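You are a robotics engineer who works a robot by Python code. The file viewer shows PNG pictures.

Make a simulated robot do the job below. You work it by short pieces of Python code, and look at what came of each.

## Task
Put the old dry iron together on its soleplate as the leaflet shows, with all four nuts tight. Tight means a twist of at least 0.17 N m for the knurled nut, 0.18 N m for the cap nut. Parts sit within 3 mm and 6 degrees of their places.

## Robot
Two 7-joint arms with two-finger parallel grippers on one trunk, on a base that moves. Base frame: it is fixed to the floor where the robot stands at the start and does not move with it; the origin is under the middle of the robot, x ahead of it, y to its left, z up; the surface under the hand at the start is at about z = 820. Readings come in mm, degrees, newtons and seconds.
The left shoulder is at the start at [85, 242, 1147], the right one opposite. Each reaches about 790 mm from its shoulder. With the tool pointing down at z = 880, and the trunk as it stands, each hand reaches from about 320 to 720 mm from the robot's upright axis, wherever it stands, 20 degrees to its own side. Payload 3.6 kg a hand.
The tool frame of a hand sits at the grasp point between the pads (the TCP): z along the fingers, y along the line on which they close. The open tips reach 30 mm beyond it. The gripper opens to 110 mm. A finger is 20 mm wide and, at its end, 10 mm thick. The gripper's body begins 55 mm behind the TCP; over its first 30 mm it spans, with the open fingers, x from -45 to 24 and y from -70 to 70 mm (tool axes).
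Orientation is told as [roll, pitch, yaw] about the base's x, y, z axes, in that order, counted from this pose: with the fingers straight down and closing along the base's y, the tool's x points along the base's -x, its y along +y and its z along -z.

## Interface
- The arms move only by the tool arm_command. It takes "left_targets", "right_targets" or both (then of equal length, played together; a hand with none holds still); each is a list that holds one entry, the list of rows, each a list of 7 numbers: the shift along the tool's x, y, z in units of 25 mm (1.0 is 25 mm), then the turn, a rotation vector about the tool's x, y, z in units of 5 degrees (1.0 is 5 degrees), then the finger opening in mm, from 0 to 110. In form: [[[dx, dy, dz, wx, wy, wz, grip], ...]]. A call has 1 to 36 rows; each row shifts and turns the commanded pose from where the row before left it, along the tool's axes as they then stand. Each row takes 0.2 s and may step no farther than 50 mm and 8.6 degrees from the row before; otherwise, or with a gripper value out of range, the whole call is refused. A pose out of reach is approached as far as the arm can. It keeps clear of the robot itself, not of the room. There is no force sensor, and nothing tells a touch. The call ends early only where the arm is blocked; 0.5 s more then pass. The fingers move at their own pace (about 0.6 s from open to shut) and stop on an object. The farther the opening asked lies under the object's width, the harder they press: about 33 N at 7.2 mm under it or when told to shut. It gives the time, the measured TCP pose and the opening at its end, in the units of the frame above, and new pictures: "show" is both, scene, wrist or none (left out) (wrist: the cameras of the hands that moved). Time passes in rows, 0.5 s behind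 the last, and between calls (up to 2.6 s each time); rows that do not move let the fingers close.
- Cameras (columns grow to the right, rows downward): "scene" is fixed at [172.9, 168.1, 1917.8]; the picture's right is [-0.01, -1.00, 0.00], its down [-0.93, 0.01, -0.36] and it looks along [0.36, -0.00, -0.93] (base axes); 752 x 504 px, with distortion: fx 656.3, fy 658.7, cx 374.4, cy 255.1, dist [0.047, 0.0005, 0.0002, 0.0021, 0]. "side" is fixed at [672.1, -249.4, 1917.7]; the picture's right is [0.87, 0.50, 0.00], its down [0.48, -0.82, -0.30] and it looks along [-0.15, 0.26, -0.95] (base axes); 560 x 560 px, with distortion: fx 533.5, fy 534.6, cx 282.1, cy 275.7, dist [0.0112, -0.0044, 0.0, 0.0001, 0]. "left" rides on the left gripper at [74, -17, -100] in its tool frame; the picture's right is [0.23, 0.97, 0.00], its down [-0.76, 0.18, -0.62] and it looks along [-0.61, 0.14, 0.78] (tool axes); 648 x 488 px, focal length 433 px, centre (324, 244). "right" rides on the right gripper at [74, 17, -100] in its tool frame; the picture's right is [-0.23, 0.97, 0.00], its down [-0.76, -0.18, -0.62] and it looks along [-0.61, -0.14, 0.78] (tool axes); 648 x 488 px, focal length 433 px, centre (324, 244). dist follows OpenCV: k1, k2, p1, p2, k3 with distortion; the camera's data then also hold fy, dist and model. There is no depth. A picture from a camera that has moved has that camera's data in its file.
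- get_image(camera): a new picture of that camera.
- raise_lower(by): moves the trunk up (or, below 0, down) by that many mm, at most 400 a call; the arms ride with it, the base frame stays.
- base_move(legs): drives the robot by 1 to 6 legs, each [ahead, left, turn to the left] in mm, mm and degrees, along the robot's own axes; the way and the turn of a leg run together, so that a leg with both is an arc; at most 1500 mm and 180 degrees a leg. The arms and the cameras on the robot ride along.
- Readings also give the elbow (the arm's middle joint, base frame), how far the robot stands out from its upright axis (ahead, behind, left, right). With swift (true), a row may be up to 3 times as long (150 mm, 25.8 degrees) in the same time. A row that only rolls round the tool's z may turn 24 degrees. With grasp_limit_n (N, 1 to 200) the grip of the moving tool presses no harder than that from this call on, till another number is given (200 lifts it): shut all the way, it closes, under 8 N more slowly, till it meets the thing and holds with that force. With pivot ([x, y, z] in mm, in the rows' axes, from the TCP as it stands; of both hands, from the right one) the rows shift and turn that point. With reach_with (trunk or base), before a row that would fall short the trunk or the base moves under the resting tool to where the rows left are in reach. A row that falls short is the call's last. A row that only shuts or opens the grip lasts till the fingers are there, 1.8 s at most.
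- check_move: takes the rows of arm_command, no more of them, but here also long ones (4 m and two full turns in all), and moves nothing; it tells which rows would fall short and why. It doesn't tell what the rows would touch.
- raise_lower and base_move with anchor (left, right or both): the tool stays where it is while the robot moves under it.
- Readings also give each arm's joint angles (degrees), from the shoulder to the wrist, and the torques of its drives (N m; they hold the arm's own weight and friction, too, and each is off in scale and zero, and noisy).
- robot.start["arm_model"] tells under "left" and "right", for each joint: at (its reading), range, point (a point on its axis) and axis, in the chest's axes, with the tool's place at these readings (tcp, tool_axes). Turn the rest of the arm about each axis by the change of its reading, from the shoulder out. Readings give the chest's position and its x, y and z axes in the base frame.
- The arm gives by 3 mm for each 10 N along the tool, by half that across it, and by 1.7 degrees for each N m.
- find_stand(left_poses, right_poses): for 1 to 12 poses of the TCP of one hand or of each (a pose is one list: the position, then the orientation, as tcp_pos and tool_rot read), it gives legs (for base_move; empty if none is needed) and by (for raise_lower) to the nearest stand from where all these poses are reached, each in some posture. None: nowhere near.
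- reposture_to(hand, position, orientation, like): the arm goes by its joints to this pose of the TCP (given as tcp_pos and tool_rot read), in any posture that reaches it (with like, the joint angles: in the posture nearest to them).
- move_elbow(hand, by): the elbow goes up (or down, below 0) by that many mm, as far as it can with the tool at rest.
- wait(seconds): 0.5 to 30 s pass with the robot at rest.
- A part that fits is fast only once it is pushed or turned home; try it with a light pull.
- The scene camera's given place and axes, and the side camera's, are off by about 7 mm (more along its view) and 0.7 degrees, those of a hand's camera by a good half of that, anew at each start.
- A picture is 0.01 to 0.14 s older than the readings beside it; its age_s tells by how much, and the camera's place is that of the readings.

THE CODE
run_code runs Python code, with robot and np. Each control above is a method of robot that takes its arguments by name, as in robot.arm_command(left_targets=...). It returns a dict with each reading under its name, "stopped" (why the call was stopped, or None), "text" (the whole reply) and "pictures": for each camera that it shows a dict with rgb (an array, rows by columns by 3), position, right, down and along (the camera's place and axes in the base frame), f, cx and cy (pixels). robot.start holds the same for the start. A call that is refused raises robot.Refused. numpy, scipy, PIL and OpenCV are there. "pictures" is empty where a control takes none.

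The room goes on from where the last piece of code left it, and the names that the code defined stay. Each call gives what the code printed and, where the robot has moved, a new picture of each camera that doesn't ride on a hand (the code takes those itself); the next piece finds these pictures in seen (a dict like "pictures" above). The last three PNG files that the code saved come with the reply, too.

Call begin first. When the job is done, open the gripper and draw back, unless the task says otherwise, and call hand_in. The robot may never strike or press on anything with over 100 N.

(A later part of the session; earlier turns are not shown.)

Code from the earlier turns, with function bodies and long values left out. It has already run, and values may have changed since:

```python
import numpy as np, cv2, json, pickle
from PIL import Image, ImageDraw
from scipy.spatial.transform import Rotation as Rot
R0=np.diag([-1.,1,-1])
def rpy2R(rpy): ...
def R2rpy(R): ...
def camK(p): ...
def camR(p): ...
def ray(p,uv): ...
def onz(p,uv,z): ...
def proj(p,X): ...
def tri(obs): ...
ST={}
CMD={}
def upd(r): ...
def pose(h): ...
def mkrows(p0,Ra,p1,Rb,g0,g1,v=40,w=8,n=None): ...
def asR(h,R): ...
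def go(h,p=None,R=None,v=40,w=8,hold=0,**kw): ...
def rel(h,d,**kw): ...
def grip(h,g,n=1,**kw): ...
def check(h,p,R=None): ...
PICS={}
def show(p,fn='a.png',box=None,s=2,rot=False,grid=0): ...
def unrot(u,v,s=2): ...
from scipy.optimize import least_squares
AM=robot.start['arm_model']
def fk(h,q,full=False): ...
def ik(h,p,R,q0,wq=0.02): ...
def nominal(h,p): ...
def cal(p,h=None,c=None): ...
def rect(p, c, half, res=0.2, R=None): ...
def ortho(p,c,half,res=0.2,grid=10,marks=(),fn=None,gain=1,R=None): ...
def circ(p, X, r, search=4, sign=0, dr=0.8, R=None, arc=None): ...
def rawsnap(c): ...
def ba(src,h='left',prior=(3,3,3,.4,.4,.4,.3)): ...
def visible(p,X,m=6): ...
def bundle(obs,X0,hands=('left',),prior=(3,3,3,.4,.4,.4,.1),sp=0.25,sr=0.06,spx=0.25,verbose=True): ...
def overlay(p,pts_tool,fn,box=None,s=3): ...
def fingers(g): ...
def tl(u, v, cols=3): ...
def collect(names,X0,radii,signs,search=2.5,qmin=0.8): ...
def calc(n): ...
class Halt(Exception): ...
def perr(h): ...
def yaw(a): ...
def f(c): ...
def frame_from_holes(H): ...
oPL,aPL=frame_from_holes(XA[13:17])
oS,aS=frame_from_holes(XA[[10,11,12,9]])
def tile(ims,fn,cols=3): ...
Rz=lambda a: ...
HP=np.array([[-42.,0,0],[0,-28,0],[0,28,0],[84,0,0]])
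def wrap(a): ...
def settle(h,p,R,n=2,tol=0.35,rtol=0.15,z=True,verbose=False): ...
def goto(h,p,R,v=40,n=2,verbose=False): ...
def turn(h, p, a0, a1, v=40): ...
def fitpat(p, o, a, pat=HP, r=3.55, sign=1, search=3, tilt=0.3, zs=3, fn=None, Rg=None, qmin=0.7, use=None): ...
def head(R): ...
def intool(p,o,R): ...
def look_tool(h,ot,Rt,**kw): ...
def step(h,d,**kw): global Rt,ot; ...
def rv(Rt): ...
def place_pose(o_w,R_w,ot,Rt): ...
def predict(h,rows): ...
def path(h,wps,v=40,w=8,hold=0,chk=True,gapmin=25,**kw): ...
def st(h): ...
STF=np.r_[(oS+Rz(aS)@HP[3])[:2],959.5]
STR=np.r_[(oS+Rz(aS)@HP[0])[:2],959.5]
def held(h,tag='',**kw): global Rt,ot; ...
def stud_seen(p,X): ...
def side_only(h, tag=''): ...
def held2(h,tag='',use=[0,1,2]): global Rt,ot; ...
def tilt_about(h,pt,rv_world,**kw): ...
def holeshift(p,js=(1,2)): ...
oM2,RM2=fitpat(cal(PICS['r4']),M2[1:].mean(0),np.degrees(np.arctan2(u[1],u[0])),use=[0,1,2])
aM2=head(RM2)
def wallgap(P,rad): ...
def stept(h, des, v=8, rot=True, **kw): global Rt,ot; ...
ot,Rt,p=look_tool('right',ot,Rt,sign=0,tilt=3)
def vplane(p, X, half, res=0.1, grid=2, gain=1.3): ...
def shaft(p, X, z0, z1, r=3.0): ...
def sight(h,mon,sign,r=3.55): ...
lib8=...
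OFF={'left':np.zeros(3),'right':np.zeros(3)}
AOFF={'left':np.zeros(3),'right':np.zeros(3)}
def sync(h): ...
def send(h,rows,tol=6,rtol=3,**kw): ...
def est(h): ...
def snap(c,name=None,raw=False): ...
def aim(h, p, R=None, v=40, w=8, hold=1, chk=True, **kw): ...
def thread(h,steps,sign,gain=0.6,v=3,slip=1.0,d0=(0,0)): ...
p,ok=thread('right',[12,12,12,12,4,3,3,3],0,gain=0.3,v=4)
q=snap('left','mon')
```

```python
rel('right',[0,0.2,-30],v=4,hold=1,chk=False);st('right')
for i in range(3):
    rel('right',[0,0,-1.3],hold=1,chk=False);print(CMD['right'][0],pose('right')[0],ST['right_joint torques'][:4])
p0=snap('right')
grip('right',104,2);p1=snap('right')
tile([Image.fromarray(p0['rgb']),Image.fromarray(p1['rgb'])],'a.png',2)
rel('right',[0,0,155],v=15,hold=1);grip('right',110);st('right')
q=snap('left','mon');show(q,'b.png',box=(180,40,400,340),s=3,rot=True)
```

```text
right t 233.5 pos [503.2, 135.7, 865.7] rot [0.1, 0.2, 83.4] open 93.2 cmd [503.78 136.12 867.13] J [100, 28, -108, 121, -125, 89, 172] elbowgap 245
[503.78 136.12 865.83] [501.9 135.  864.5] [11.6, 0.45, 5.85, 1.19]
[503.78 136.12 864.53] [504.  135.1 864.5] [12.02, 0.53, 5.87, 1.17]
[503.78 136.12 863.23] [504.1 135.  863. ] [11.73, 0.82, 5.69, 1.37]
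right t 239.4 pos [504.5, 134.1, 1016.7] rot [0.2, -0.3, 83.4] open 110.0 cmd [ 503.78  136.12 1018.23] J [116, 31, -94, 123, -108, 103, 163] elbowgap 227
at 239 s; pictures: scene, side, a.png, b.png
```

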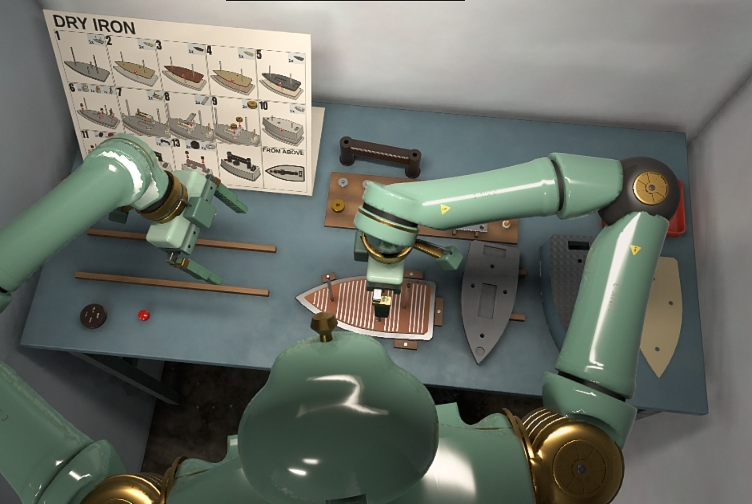

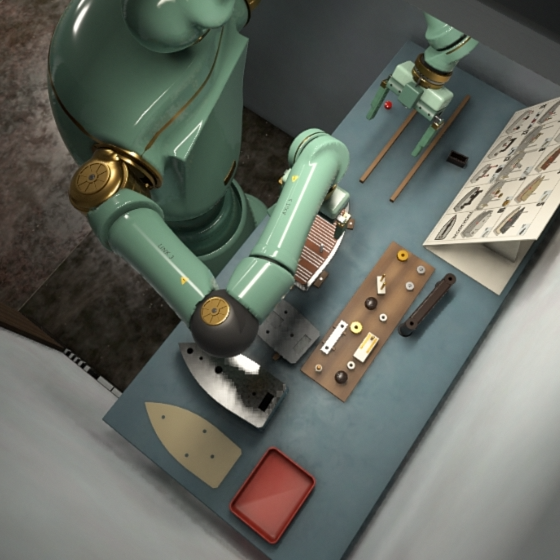

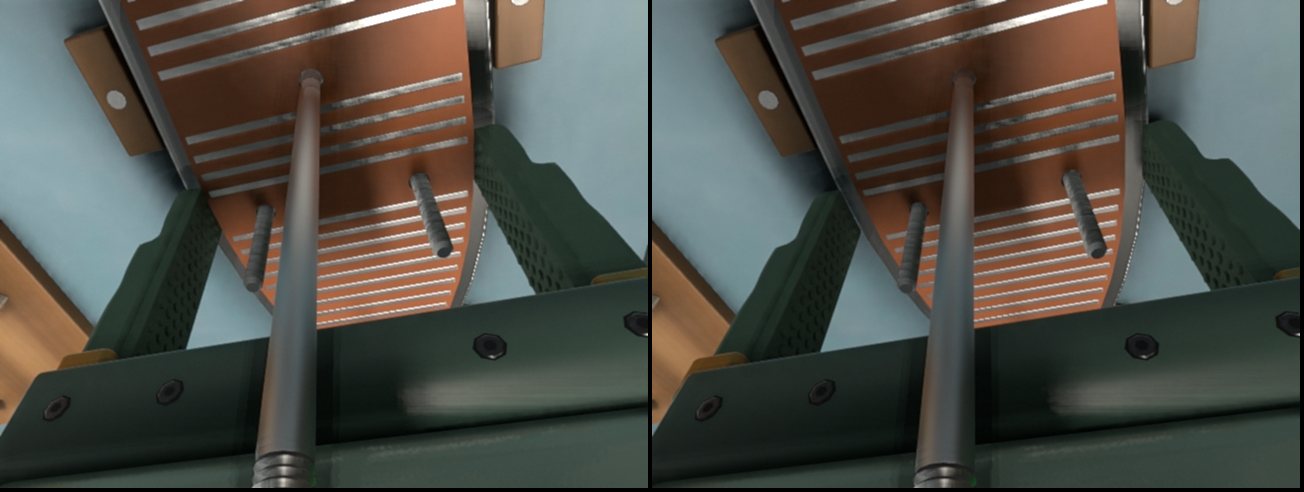

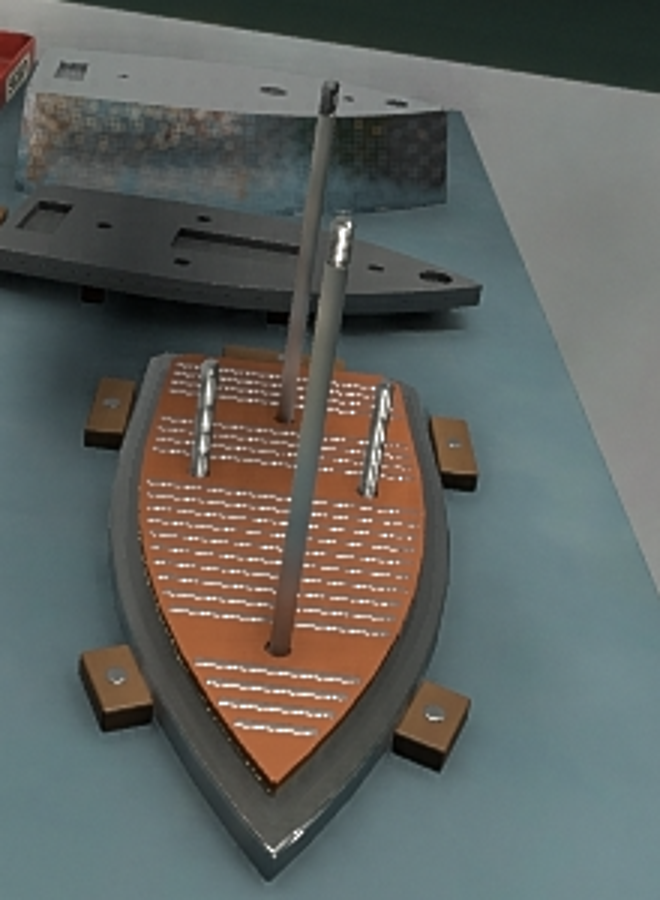

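```python
gp=oM2+Rz(aM2)@[-4,0,0]
def family(h,p,R,j3s):
    for j3 in j3s:
        q0=np.array(ST[h+'_joint angles'],float)
        rg=np.array(AM[h]['range'])
        def f(q):
            a,B=fk(h,q);return np.r_[a-p,Rot.from_matrix(B@R.T).as_rotvec()*300,q[2]-j3,0.001*(q-q0)]
        q0[6]=0;q0[2]=j3
        s=least_squares(f,np.clip(q0,rg[:,0]+1,rg[:,1]-1),bounds=(rg[:,0],rg[:,1]));a,B,pts=fk(h,s.x,True)
        print(j3,np.round(s.x),'err %.1f'%np.linalg.norm(s.fun[:6]),pts[3],'gap %.0f'%wallgap(pts[3],65))
for z in(850,1000):
    family('right',np.r_[gp[:2],z],yaw(aM2),[-145,-135,-125,-110,-90,-60,-40])
family('right',np.array([503,135,860.]),yaw(aS),[-145,-135,-125,-110,-90])
```

```text
-145 [ 153.  113. -145.  106. -144.  110.  -20.] err 0.0 [ 223.21 -355.56 1046.14] gap -1
-135 [ 134.  105. -135.  106. -131.   96.  -11.] err 0.0 [ 229.28 -367.53 1093.67] gap -12
-125 [ 120.  103. -125.  106. -125.   90.   -7.] err 0.0 [ 234.57 -370.36 1115.18] gap -14
-110 [ 101.  101. -110.  106. -120.   84.   -5.] err 0.0 [ 241.05 -371.53 1135.5 ] gap -15
-90 [  77.  100.  -90.  106. -115.   79.   -2.] err 0.0 [ 248.87 -371.17 1155.41] gap -14
-60 [  41.  102.  -60.  106. -107.   70.    1.] err 0.0 [ 264.15 -367.39 1186.21] gap -8
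-40 [ 12. 108. -40. 106. -95.  57.   4.] err 0.0 [ 290.08 -355.77 1224.8 ] gap 6
-145 [ 164.  107. -131.  108. -164.  153.  -46.] err 7.4 [ 255.6  -362.06 1072.16] gap -4
-135 [ 162.  108. -129.  108. -164.  154.  -46.] err 3.1 [ 251.61 -362.35 1072.1 ] gap -5
-125 [ 157.  107. -125.  109. -160.  150.  -43.] err 0.0 [ 246.24 -364.21 1078.72] gap -7
-110 [ 136.  104. -110.  109. -144.  136.  -32.] err 0.0 [ 236.3  -369.58 1108.33] gap -13
-90 [ 111.  103.  -90.  109. -133.  125.  -24.] err 0.0 [ 229.46 -371.79 1138.07] gap -16
-60 [  72.  106.  -60.  109. -117.  109.  -16.] err 0.0 [ 224.4  -369.02 1187.67] gap -14
-40 [ 36. 117. -40. 109. -94.  86. -11.] err 0.0 [ 233.67 -346.63 1269.  ] gap 9
-145 [ 135.    1. -147.  117.  -70.   35.  172.] err 21.1 [ 498.52  -12.61 1300.96] gap 347
-135 [ 107.   26. -116.  119. -117.   79.  172.] err 13.3 [ 534.25 -131.54 1165.47] gap 254
-125 [ 104.   27. -112.  120. -122.   84.  172.] err 7.6 [ 533.57 -136.75 1149.43] gap 249
-110 [ 100.   28. -108.  121. -126.   88.  172.] err 0.8 [ 532.22 -140.9  1133.11] gap 245
-90 [  83.   30.  -90.  121. -143.  110.  159.] err 0.0 [ 515.45 -154.1  1058.24] gap 230
at 239 s; pictures: none, as the robot has not moved
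```

```python
go('left',[600,420,1090],[0,0,-95]);st('left')
go('right',[600,80,1080],[0,0,130]);st('right')
def drive_to(x,y,hd):
    x0,y0,h0=ST['robot x, y, heading'];d=Rz(-h0)[:2,:2]@[x-x0,y-y0]
    legs=[[float(d[0]),float(d[1]),0.]]
    if abs(hd-h0)>0.7: legs.append([0.,0.,float(hd-h0)])
    r=upd(robot.base_move(legs=legs));print(r['stopped'],ST['robot x, y, heading'],ST['stands out'])
    sync('left');sync('right');st('left');st('right')
x0,y0,h0=ST['robot x, y, heading']
r=upd(robot.base_move(legs=[[0,0,-11]]));print(r['stopped'],ST['robot x, y, heading'])
drive_to(0,195,ST['robot x, y, heading'][2])
for z in(850,1000):
    family('right',np.r_[gp[:2],z],yaw(aM2),[-135,-125,-110,-90,-60])
```

```text
left t 240.7 pos [598.4, 419.2, 1090.5] rot [0.2, 0.0, -95.3] open 110.2 cmd [ 600.  420. 1090.] J [125, 37, -101, 94, 147, -114, -10] elbowgap 120
right t 242.4 pos [597.8, 77.6, 1078.2] rot [0.0, -0.1, 130.0] open 110.0 cmd [ 600.   80. 1080.] J [127, 37, -102, 105, -103, 108, 89] elbowgap 191
None [113.7, 170.6, -3.5]
None [0.2, 191.9, -3.6] [586.0, 304.0, 477.0, 473.0]
left t 245.4 pos [525.1, 345.5, 1089.5] rot [0.0, -0.2, -106.4] open 110.2 cmd [ 525.1  345.5 1089.5] J [125, 37, -101, 94, 147, -114, -10] elbowgap 156
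right t 245.4 pos [460.0, 11.8, 1078.3] rot [0.0, 0.0, 118.7] open 110.0 cmd [ 460.    11.8 1078.3] J [127, 37, -102, 105, -103, 108, 89] elbowgap 132
-135 [ 112.   54. -135.   65.  -87.   72.  -15.] err 0.0 [ 254.25 -305.21 1168.34] gap 53
-125 [ 107.   56. -125.   65.  -95.   77.  -15.] err 0.0 [ 247.11 -310.94 1154.27] gap 46
-110 [  99.   59. -110.   65. -106.   83.  -16.] err 0.0 [ 238.75 -316.1  1133.75] gap 40
-90 [  87.   60.  -90.   65. -119.   92.  -19.] err 0.0 [ 230.87 -318.11 1107.04] gap 37
-60 [  70.   57.  -60.   65. -139.  105.  -26.] err 0.0 [ 224.53 -311.85 1065.27] gap 43
-135 [ 132.   57. -135.   69.  -97.   96.  -22.] err 0.0 [ 226.24 -311.89 1230.19] gap 43
-125 [ 126.   59. -125.   69. -104.  101.  -23.] err 0.0 [ 224.03 -317.62 1214.31] gap 37
-110 [ 118.   61. -110.   69. -115.  108.  -25.] err 0.0 [ 222.74 -322.84 1192.12] gap 32
-90 [ 105.   62.  -90.   69. -128.  117.  -29.] err 0.0 [ 223.77 -325.2  1164.45] gap 30
-60 [  87.   60.  -60.   69. -152.  132.  -40.] err 0.0 [ 230.8  -320.18 1122.73] gap 35
at 245 s; pictures: scene, side
```

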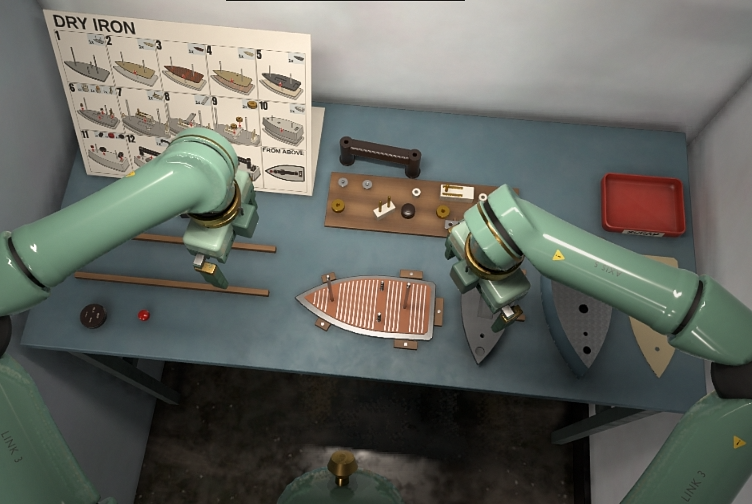

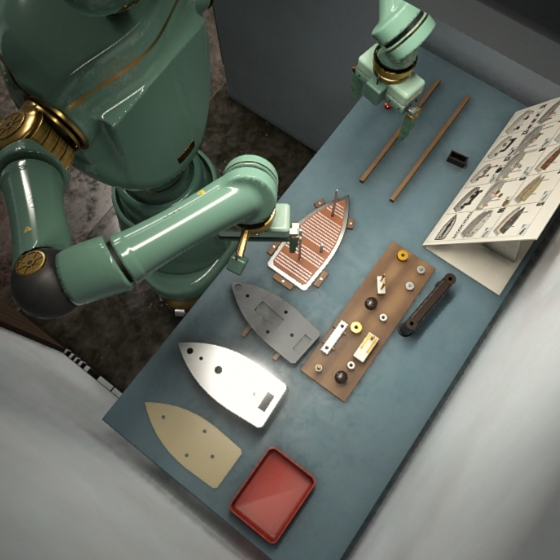

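```python
go('right',[520,-40,1020],[0,0,174]);st('right')
go('right',[520,-195,1000],[0,0,174],v=25,hold=1);st('right')
p=snap('right','cov1');show(p,'b.png',s=2)
go('right',[gp[0],gp[1],990],[0,0,aM2],v=15,hold=1);st('right')
aim('right',[gp[0],gp[1],930],[0,0,aM2],v=15);st('right')
p=snap('right','m2a');o,R=fitpat(p,oM2,aM2);ot,Rt=intool(p,o,R);print(ot,rv(Rt));show(p,'a.png',s=2)
```

```text
right t 247.2 pos [518.9, -38.9, 1021.3] rot [-0.3, 0.1, 174.2] open 110.0 cmd [ 520.  -40. 1020.] J [122, 38, -110, 94, -104, 100, 24] elbowgap 126
right t 249.1 pos [518.0, -193.9, 999.9] rot [0.1, 0.2, 173.9] open 110.0 cmd [ 520. -195. 1000.] J [123, 54, -116, 88, -107, 100, 2] elbowgap 54
right t 251.5 pos [512.4, -336.6, 990.9] rot [0.0, 0.2, 173.9] open 110.0 cmd [ 511.86 -335.5   990.  ] J [122, 60, -120, 70, -107, 100, -22] elbowgap 33
right t 252.9 pos [512.4, -335.2, 929.0] rot [0.0, 0.0, 173.7] open 110.0 cmd [ 511.69 -334.74  929.23] J [114, 61, -118, 70, -106, 93, -18] elbowgap 35
 fit n 4 o [ 510.12 -335.73  822.28] head 173.77 tilt [ 0.02 -0.  ] rms 0.01
[ -1.97   0.61 107.2 ] [ 0.02  0.   -0.03]
at 253 s; pictures: scene, side, b.png, a.png
```

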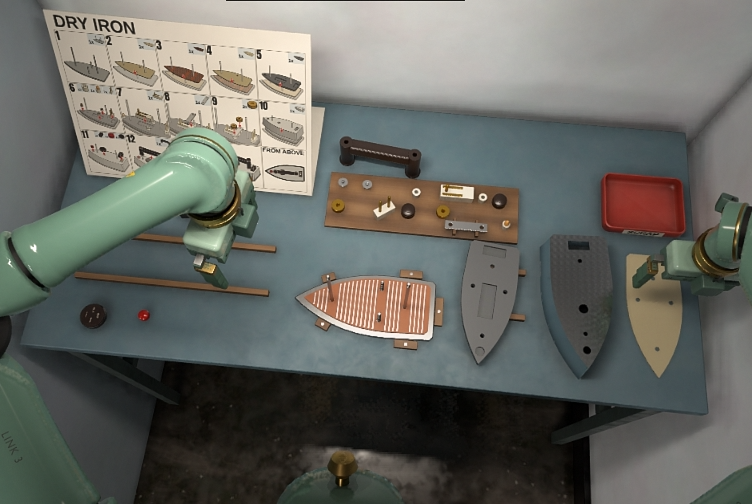

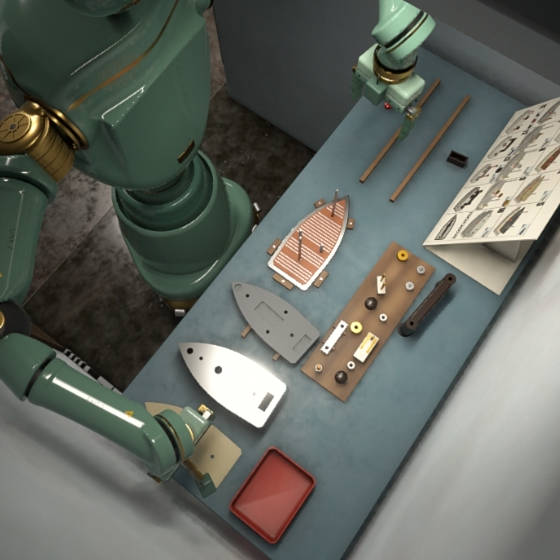

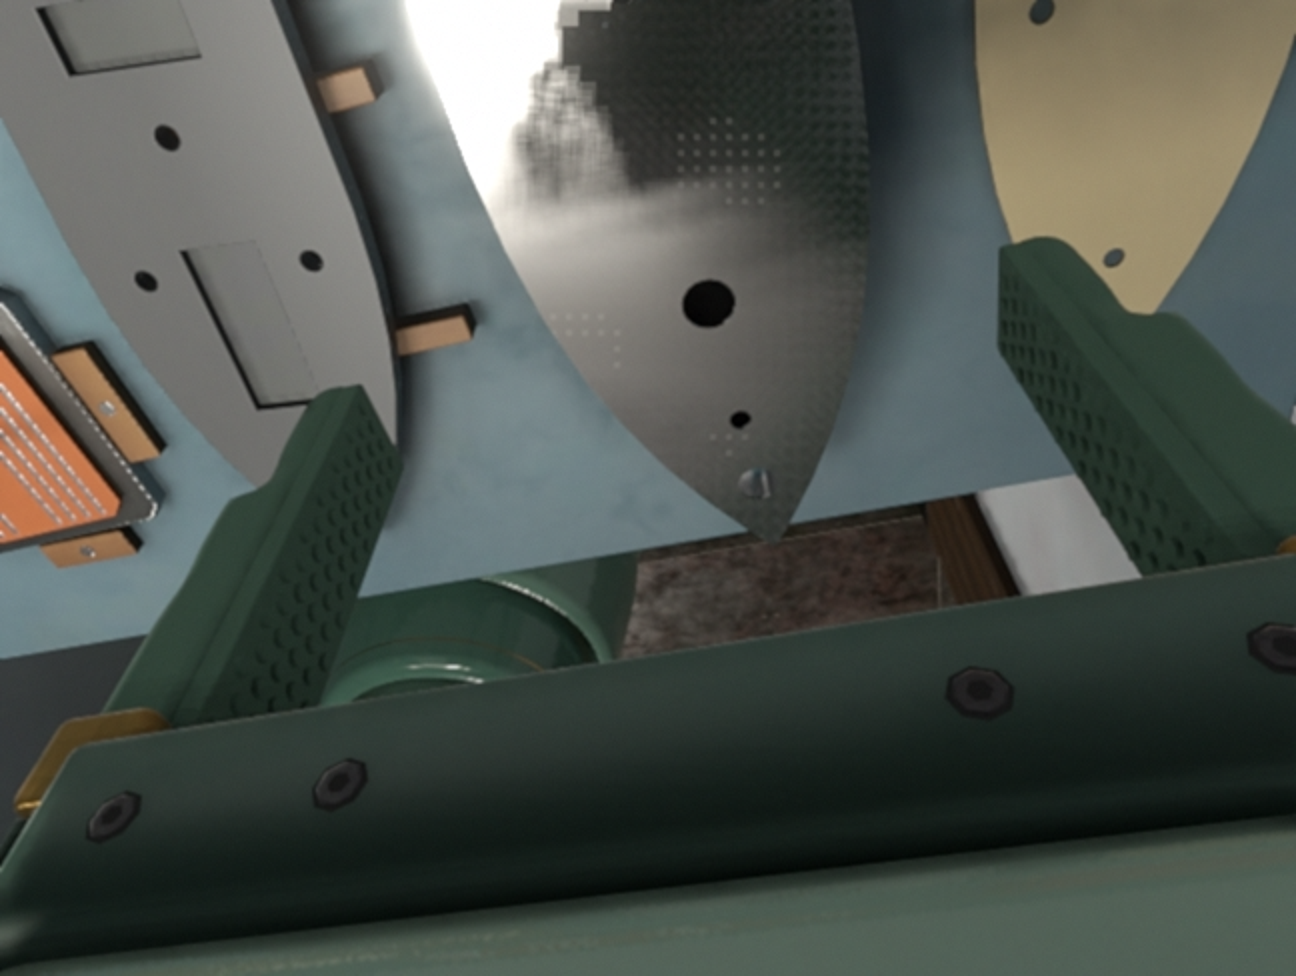

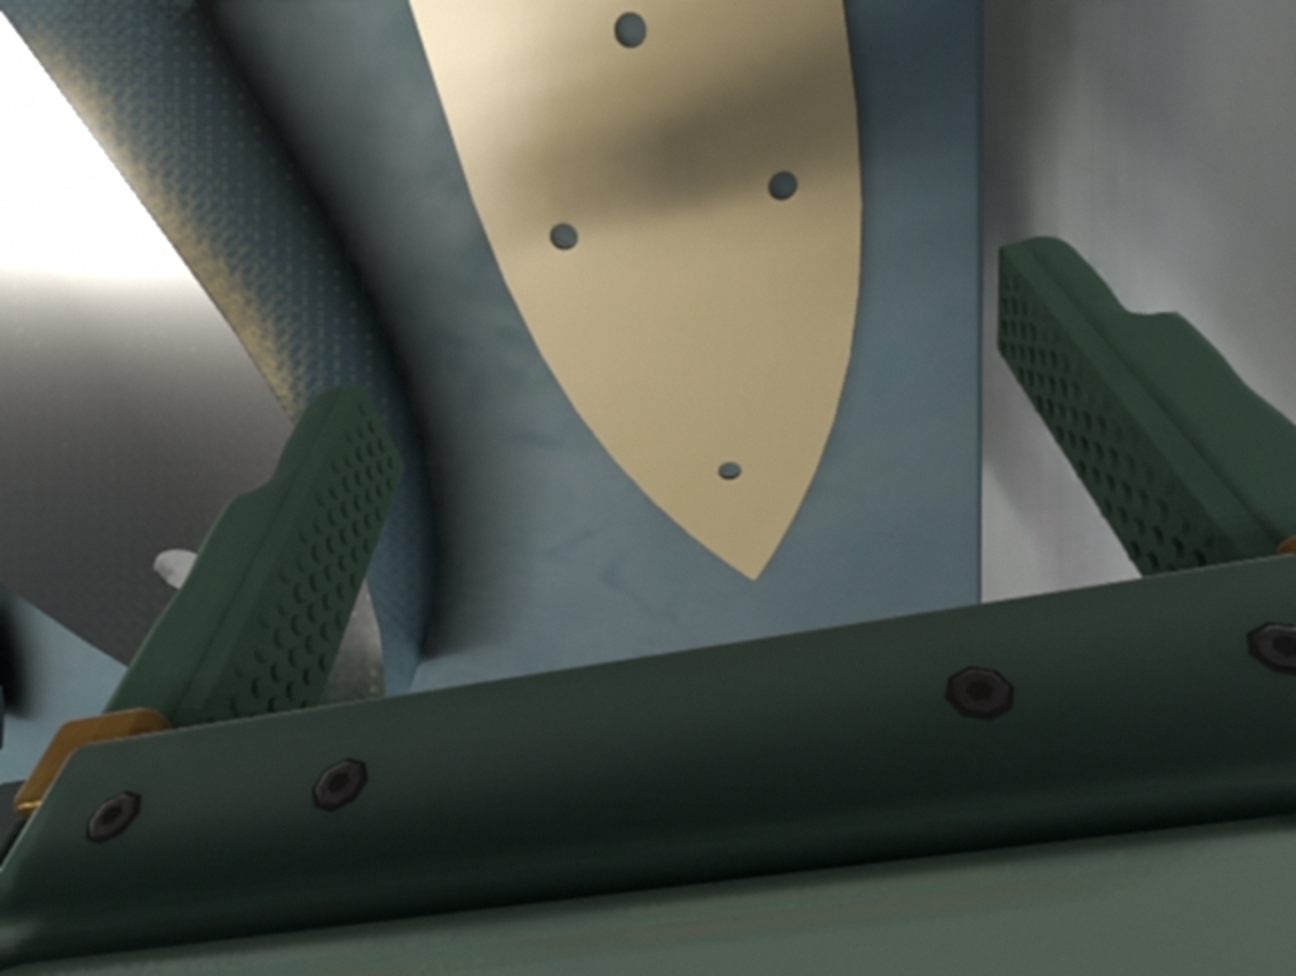

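```python
cb=onz(p,[(110,0),(150,60),(185,130),(205,190),(215,250),(217,300)],820);print((cb-o)@R)
grip('right',104)
p=stept('right',[-4,0,60],v=12)
p=stept('right',[-4,0,31])
for i in range(6):
    rel('right',[0,0,-1],hold=1,chk=False);z0=ot[2];ot,Rt,p=look_tool('right',ot-[0,0,1],Rt);print(CMD['right'][0],ot,rv(Rt),ST['right_joint torques'][:4])
    if z0-ot[2]<0.35 and ot[2]<28: break
show(p,'a.png',s=1.5)
```

```text
[[ -67.88  -85.79   -2.31]
 [ -40.89  -80.7    -2.31]
 [  -4.54  -79.52   -2.3 ]
 [  32.1   -83.91   -2.3 ]
 [  75.48  -95.52   -2.31]
 [ 118.82 -111.75   -2.31]]
cmd [ 513.48 -335.54  882.03] read [ 512.2 -336.   880. ] in [-3.19  0.06 59.15] [-0.02  0.17 -0.05] tq [12.33, -0.96, 5.32, -1.19]
cmd [ 514.18 -335.68  853.88] read [ 513.4 -336.6  854.1] in [-3.99 -0.16 31.69] [-0.06  0.23 -0.04] tq [12.53, 1.01, 5.36, -1.41]
[ 514.18 -335.68  852.88] [-4.28 -0.32 31.12] [-0.05  0.18 -0.03] [12.91, -0.14, 4.63, -1.26]
[ 514.18 -335.68  851.88] [-4.78 -0.34 29.41] [-0.07  0.18 -0.02] [12.63, 0.19, 4.95, -1.21]
[ 514.18 -335.68  850.88] [-4.37 -0.44 28.9 ] [-0.04  0.16 -0.02] [11.93, 0.74, 5.16, -0.82]
[ 514.18 -335.68  849.88] [-4.22  0.27 27.6 ] [-0.02  0.13 -0.01] [12.27, 0.07, 5.38, -1.31]
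[ 514.18 -335.68  848.88] [-4.21  0.27 27.48] [-0.02  0.11 -0.01] [11.53, 0.5, 4.67, -1.15]
at 259 s; pictures: scene, side, a.png
```

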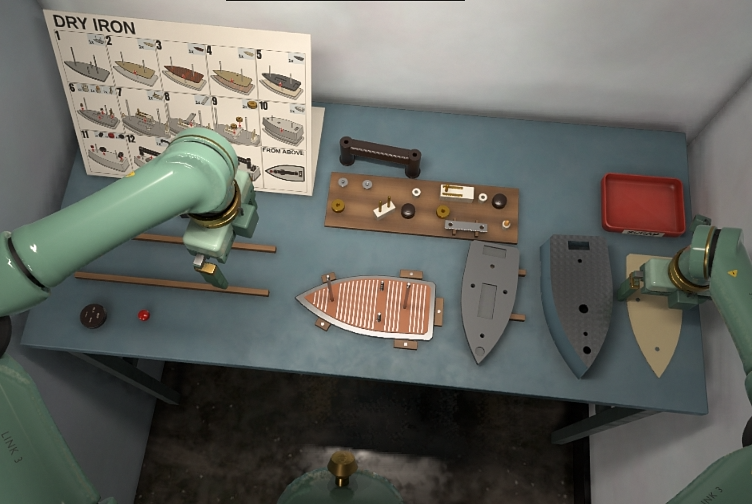

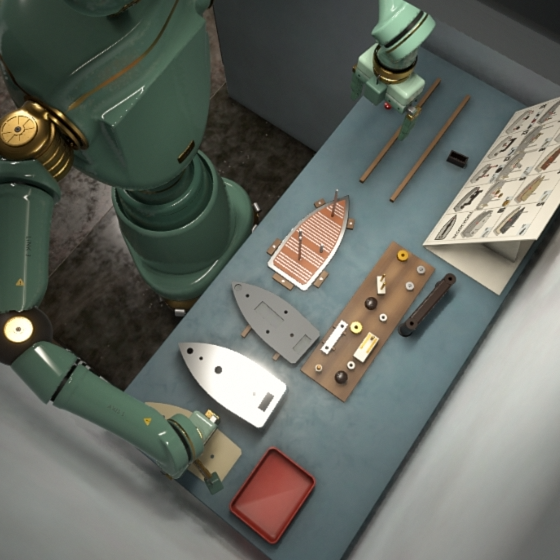

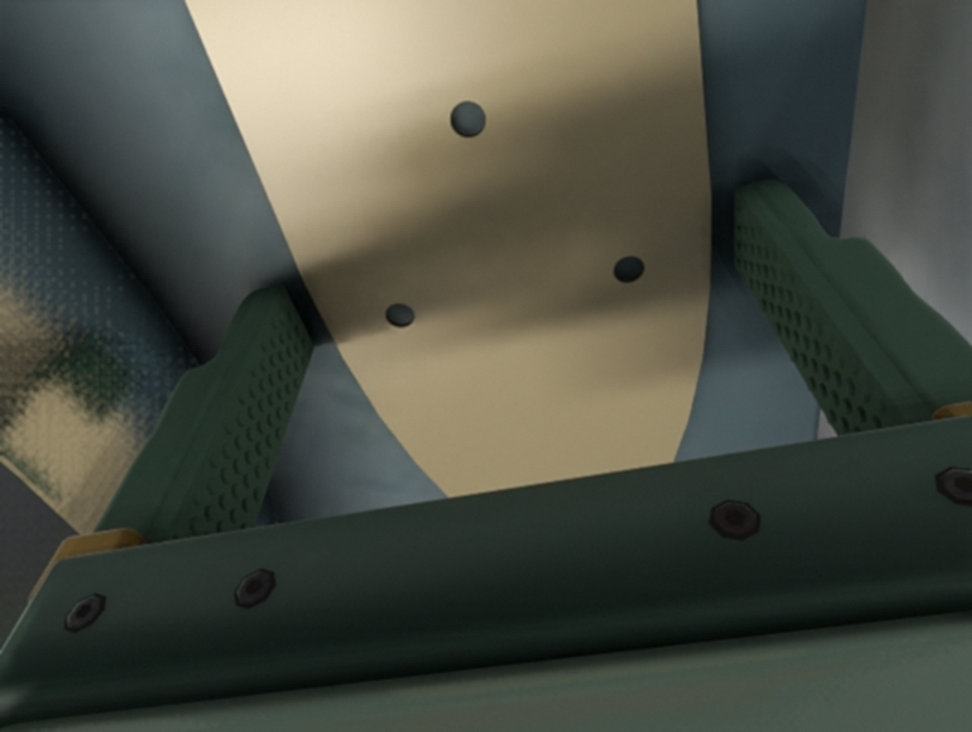

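```python
rel('right',[0,0,0.5],hold=0,chk=False)
grip('right',0,1,grasp_limit_n=18);st('right')
ot,Rt,p=look_tool('right',ot,Rt,tilt=3);print(ot,rv(Rt))
rel('right',[0,0,15],v=5,hold=1);st('right')
ot,Rt,p=look_tool('right',ot,Rt,tilt=3);print(ot,rv(Rt))
if abs(ot[2]-27.5)<1:
    rel('right',[0,0,125],v=15,hold=1);st('right')
    ot,Rt,p=look_tool('right',ot,Rt,tilt=3);print(ot,rv(Rt))
show(p,'a.png',s=1.5)
```

```text
right t 259.9 pos [514.2, -336.0, 849.5] rot [0.0, 0.0, 173.7] open 92.7 cmd [ 514.18 -335.68  849.38] J [101, 58, -115, 65, -102, 81, -16] elbowgap 42
[-3.88  0.01 27.42] [ 0.    0.17 -0.09]
right t 260.8 pos [515.7, -336.0, 864.0] rot [0.0, 0.0, 173.7] open 92.7 cmd [ 514.18 -335.68  864.38] J [104, 58, -115, 66, -103, 83, -16] elbowgap 39
[-3.86 -0.01 27.29] [-0.05  0.14 -0.1 ]
right t 263.2 pos [513.9, -335.5, 989.8] rot [0.0, 0.0, 173.6] open 92.7 cmd [ 514.18 -335.68  989.38] J [121, 60, -117, 69, -109, 103, -23] elbowgap 36
[-3.89 -0.02 27.29] [-0.05  0.14 -0.11]
at 263 s; pictures: scene, side, a.png
```

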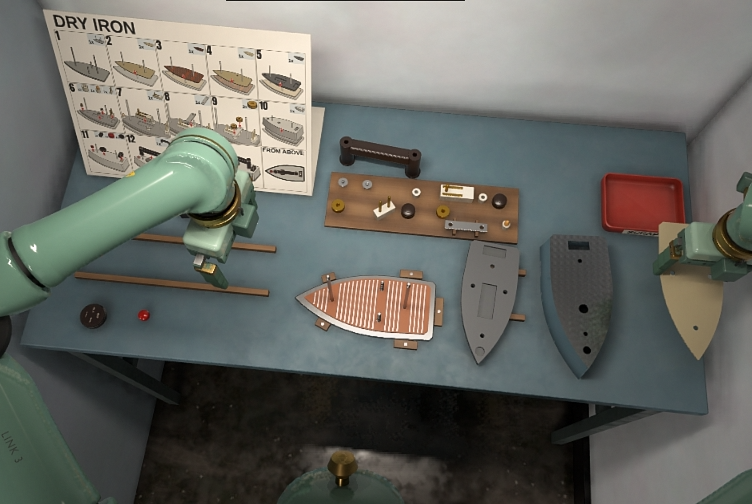

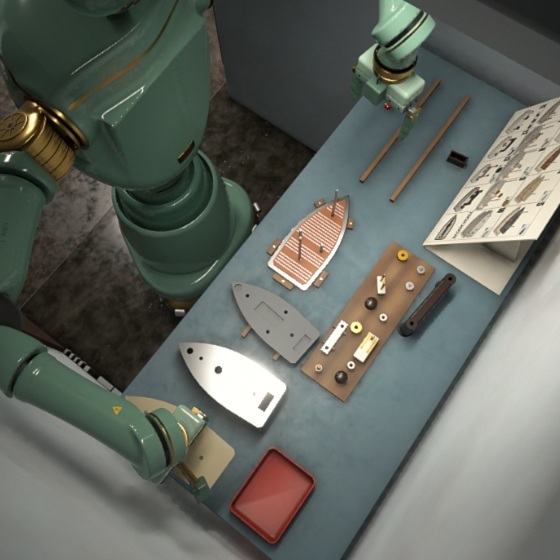

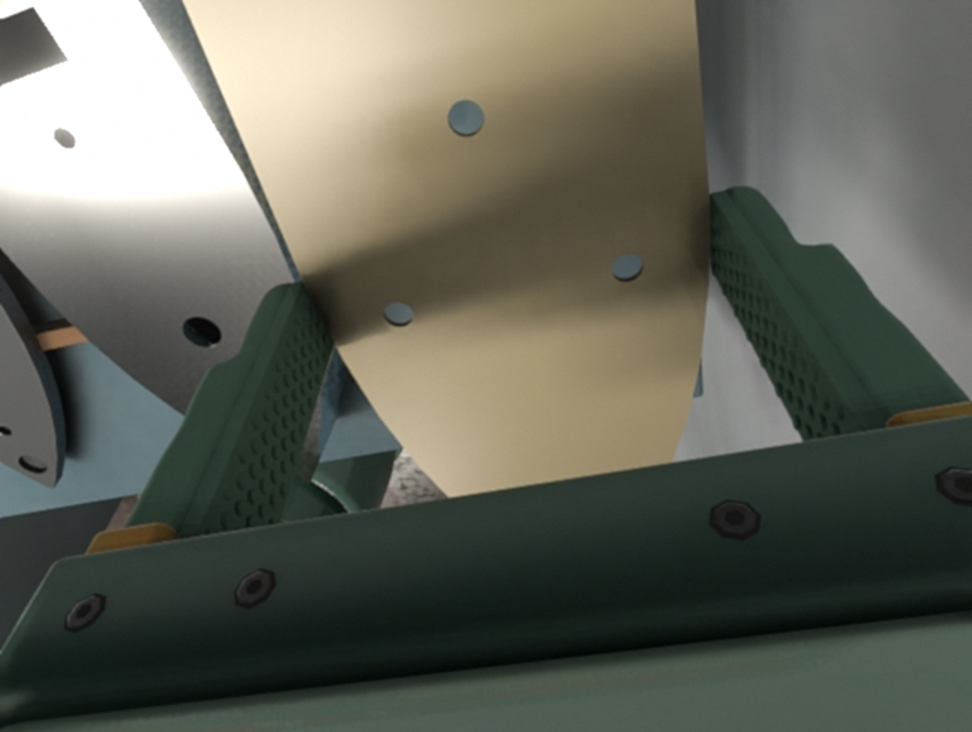

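```python
go('left',[560,385,1010],[0,-28,-105],hold=1);st('left')
go('right',[530,-150,1020],[0,0,174],v=20);st('right')
go('right',[510,110,1020],[0,0,aS],v=20,w=6,hold=1);st('right')
def over_studs(h,ztop,sign):
    global ot,Rt
    ot,Rt,p=look_tool(h,ot,Rt,sign=sign,tilt=3);print(ot,rv(Rt))
    Rt_l=Rot.from_rotvec([0,0,rv(Rt)[2]],degrees=True).as_matrix()@R0
    P,M=place_pose(np.r_[oS[:2],ztop],Rz(aS),ot,Rt_l)
    aim(h,P+[0,0,16],M,v=12);aim(h,P+[0,0,7],M,v=5,chk=False);aim(h,P,M,v=3,chk=False);st(h)
over_studs('right',964.8,1)
sight('right','left',1)
```

```text
left t 264.5 pos [560.7, 386.7, 1010.5] rot [0.0, -28.1, -105.1] open 110.2 cmd [ 560.  385. 1010.] J [103, 48, -89, 83, 148, -99, -37] elbowgap 109
right t 267.1 pos [530.2, -150.7, 1020.7] rot [0.0, 0.0, 173.7] open 92.7 cmd [ 530. -150. 1020.] J [122, 48, -111, 88, -108, 104, 6] elbowgap 82
right t 270.8 pos [509.1, 109.0, 1021.0] rot [0.1, 0.0, 83.8] open 92.7 cmd [ 510.  110. 1020.] J [113, 18, -96, 88, -113, 108, 127] elbowgap 228
[-3.7  -0.08 27.29] [-0.05  0.14 -0.2 ]
right t 273.4 pos [502.3, 136.3, 992.0] rot [-0.5, -0.1, 83.3] open 92.7 cmd [503.01 136.6  991.  ] J [109, 15, -96, 88, -115, 105, 133] elbowgap 243
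 cmdz 991.0 in [-3.88 -0.01 27.57] [-0.28  0.19 -0.07] world [ -0.14   0.32 964.5 ] -0.27 open 92.7 tq [15.01, 0.57, 6.34, -1.12]
rear: stud seen [499.02  97.68] 0.92 hole [498.62  98.15 964.6 ] move [ 0.4  -0.47]
front: shaft 0.60 hole 0.95 z 964.0 q 0.85 move [-0.35  0.07]
at 273 s; pictures: scene, side, a.png
```

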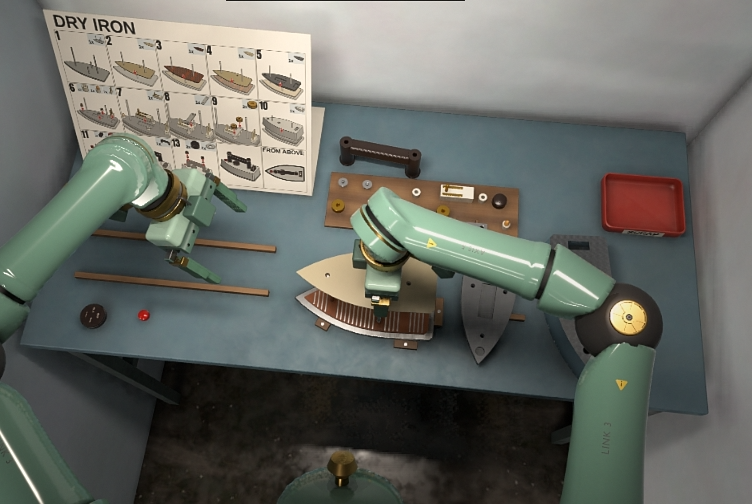

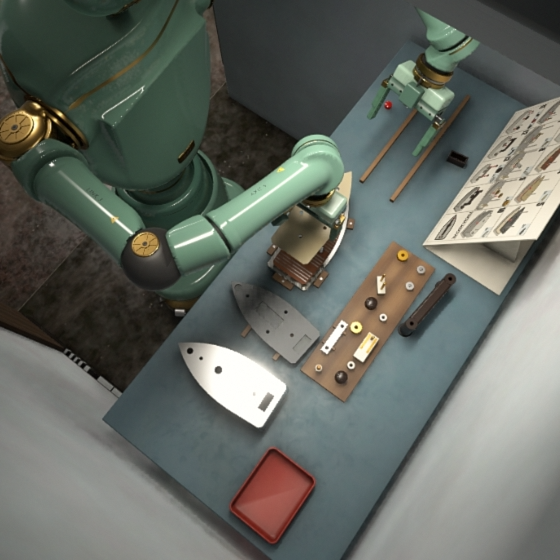

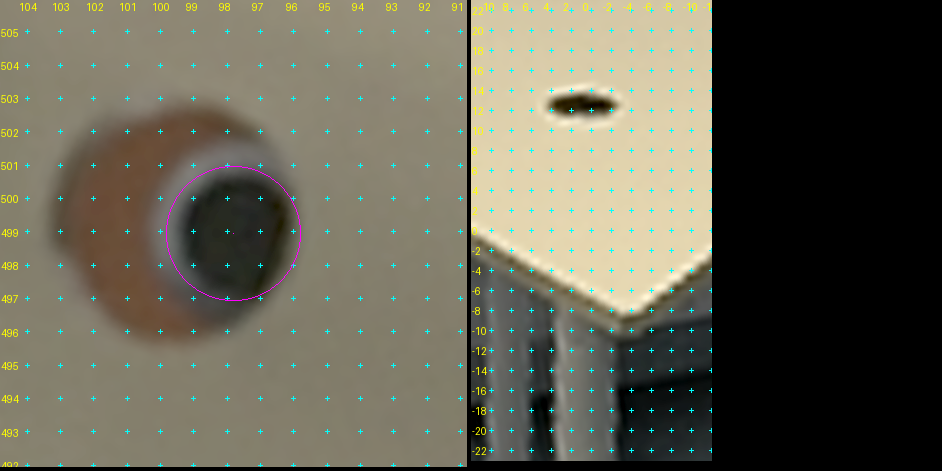

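```python
go('right',None,Rz(0.3)@CMD['right'][1],chk=False)
p,ok=thread('right',[2,2,2,3,4,6,9,12,12,12,12,6,4,3,3],1,gain=0.3,d0=(0.15,-0.4),v=3)
q=snap('left','mon');show(q,'b.png',box=(180,40,400,340),s=3,rot=True)
```

```text
z 962.1 xy [0.43 0.23] -0.00 want [-0.99 -0.47] shift [array([ 0.06, -0.05])] tq [15.07, 1.08, 6.11, -1.19] dz -0.8
z 960.2 xy [0.1  0.09] -0.01 want None shift [array([ 0.08, -0.04])] tq [14.44, 1.22, 5.9, -0.9] dz 0.3
z 958.2 xy [ 0.11 -0.11] -0.01 want None shift [array([ 0.09, -0.07])] tq [14.76, 1.36, 5.84, -0.73] dz -0.1
z 955.3 xy [ 0.76 -0.17] -0.01 want [-0.86  0.2 ] shift [array([-0.04, -0.01]), array([ 0.12, -0.07])] tq [14.74, 1.14, 6.29, -1.0] dz 0.3
z 951.2 xy [ 0.42 -0.08] -0.01 want [-0.15 -0.16] shift [array([-0.07, -0.03])] tq [14.93, 1.0, 5.83, -0.54] dz -0.1
z 945.3 xy [0.09 0.09] -0.01 want [ 0.11 -0.46] shift [array([ 0.2, -0.1])] tq [14.38, 1.42, 6.22, -0.44] dz 0.1
z 936.3 xy [ 0.19 -0.  ] -0.01 want [ 0.11 -0.82] shift [array([-0.08, -0.03]), array([ 0.08, -0.01])] tq [15.01, 1.43, 6.36, -0.28] dz 0.0
z 924.4 xy [ 0.07 -0.63] -0.01 want [ 0.31 -0.22] shift [array([-0.11, -0.06])] tq [14.57, 1.29, 6.57, -0.24] dz 0.3
z 912.6 xy [-0.04 -0.9 ] -0.01 want [0.52 0.26] shift [array([-0.08, -0.02]), array([0.1 , 0.04])] tq [14.94, 1.1, 6.45, 0.06] dz 0.3
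z 900.8 xy [ 0.16 -0.75] -0.01 want [0.65 0.22] shift [array([-0.11, -0.08]), array([0.05, 0.03])] tq [14.67, 0.68, 6.34, 0.43] dz 0.4
z 889.2 xy [ 0.54 -0.63] -0.01 want [0.28 0.21] shift [array([-0.14, -0.11]), array([0.05, 0.01])] tq [14.7, 0.22, 6.21, -0.12] dz 0.8
z 882.8 xy [ 0.51 -0.52] -0.01 want [0.13 0.28] shift [array([-0.13, -0.1 ]), array([ 0.01, -0.  ])] tq [14.8, 0.49, 5.98, -0.04] dz -0.9
z 878.6 xy [ 0.58 -0.57] -0.01 want [-0.47 -0.48] shift [array([-0.1 , -0.07]), array([ 0.04, -0.  ])] tq [14.3, 0.23, 6.59, 0.24] dz -0.4
z 875.6 xy [ 0.29 -1.  ] -0.01 want [-0.58  0.28] shift [array([-0.12, -0.06]), array([0.06, 0.06])] tq [14.63, -0.01, 5.87, 0.11] dz -0.1
z 872.8 xy [ 0.12 -0.8 ] -0.01 want [0.21 0.04] shift [array([-0.26, -0.14]), array([-0.06, -0.05])] tq [14.17, -0.37, 6.05, 0.19] dz 0.6
at 289 s; pictures: scene, side, b.png
```

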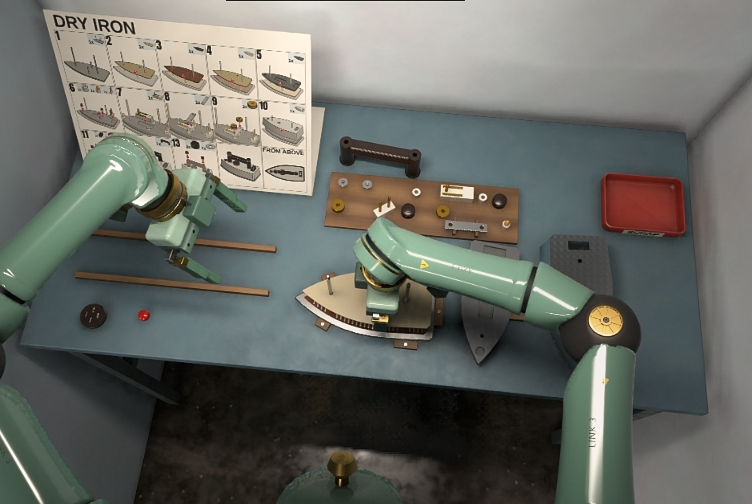

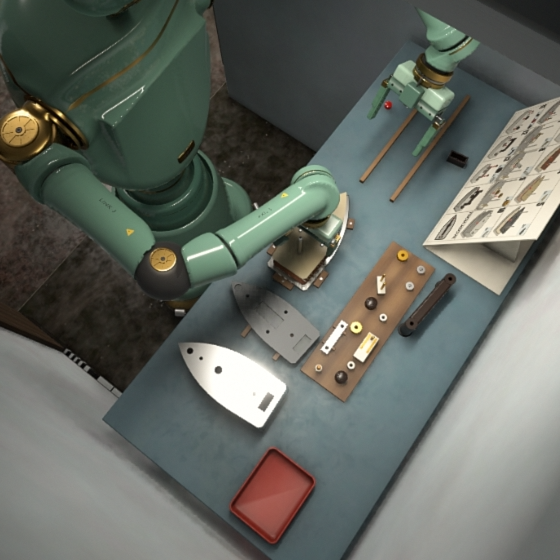

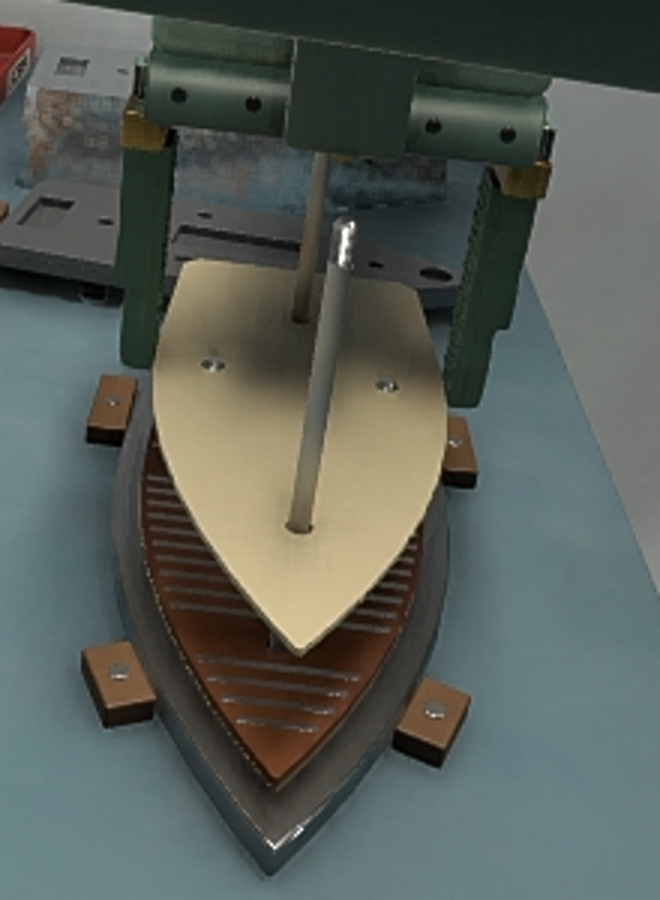

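```python
rel('right',[0,0.2,-32],v=4,hold=1,chk=False);st('right')
for i in range(2):
    rel('right',[0,0,-1.4],hold=1,chk=False);print(CMD['right'][0],pose('right')[0],ST['right_joint torques'][:4])
grip('right',104,2)
rel('right',[0,0,155],v=15,hold=1);grip('right',110);st('right')
q=snap('left','mon');show(q,'b.png',box=(180,40,400,340),s=3,rot=True)
gp=oPL+Rz(aPL)@[-3,0,0]
go('right',[gp[0],gp[1],1010],[0,0,aPL]);aim('right',[gp[0],gp[1],910],[0,0,aPL],v=15);st('right')
p=snap('right','pla');o,R=fitpat(p,oPL,aPL);ot,Rt=intool(p,o,R);print(ot,rv(Rt));show(p,'a.png',s=2)
```

```text
right t 290.8 pos [503.8, 135.7, 868.8] rot [0.0, 0.0, 83.7] open 92.7 cmd [502.88 136.06 867.  ] J [96, 14, -100, 86, -122, 94, 137] elbowgap 252
[502.88 136.06 865.6 ] [503.2 135.2 868.7] [14.83, 0.71, 6.19, 0.22]
[502.88 136.06 864.2 ] [502.6 136.  865.2] [14.76, 0.4, 5.92, 0.5]
right t 296.8 pos [502.5, 135.0, 1017.8] rot [0.1, 0.0, 83.7] open 109.9 cmd [ 502.88  136.06 1019.2 ] J [113, 15, -96, 87, -112, 107, 131] elbowgap 248
right t 301.6 pos [529.5, -48.3, 910.2] rot [0.1, 0.1, 168.1] open 109.9 cmd [530.89 -47.33 910.09] J [108, 38, -109, 91, -111, 90, 34] elbowgap 126
 fit n 4 o [528.32 -47.99 841.84] head 167.81 tilt [-0.09 -0.02] rms 0.02
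[-1.76 -0.23 68.3 ] [-0.01 -0.03  0.22]
at 302 s; pictures: scene, side, b.png, a.png
```

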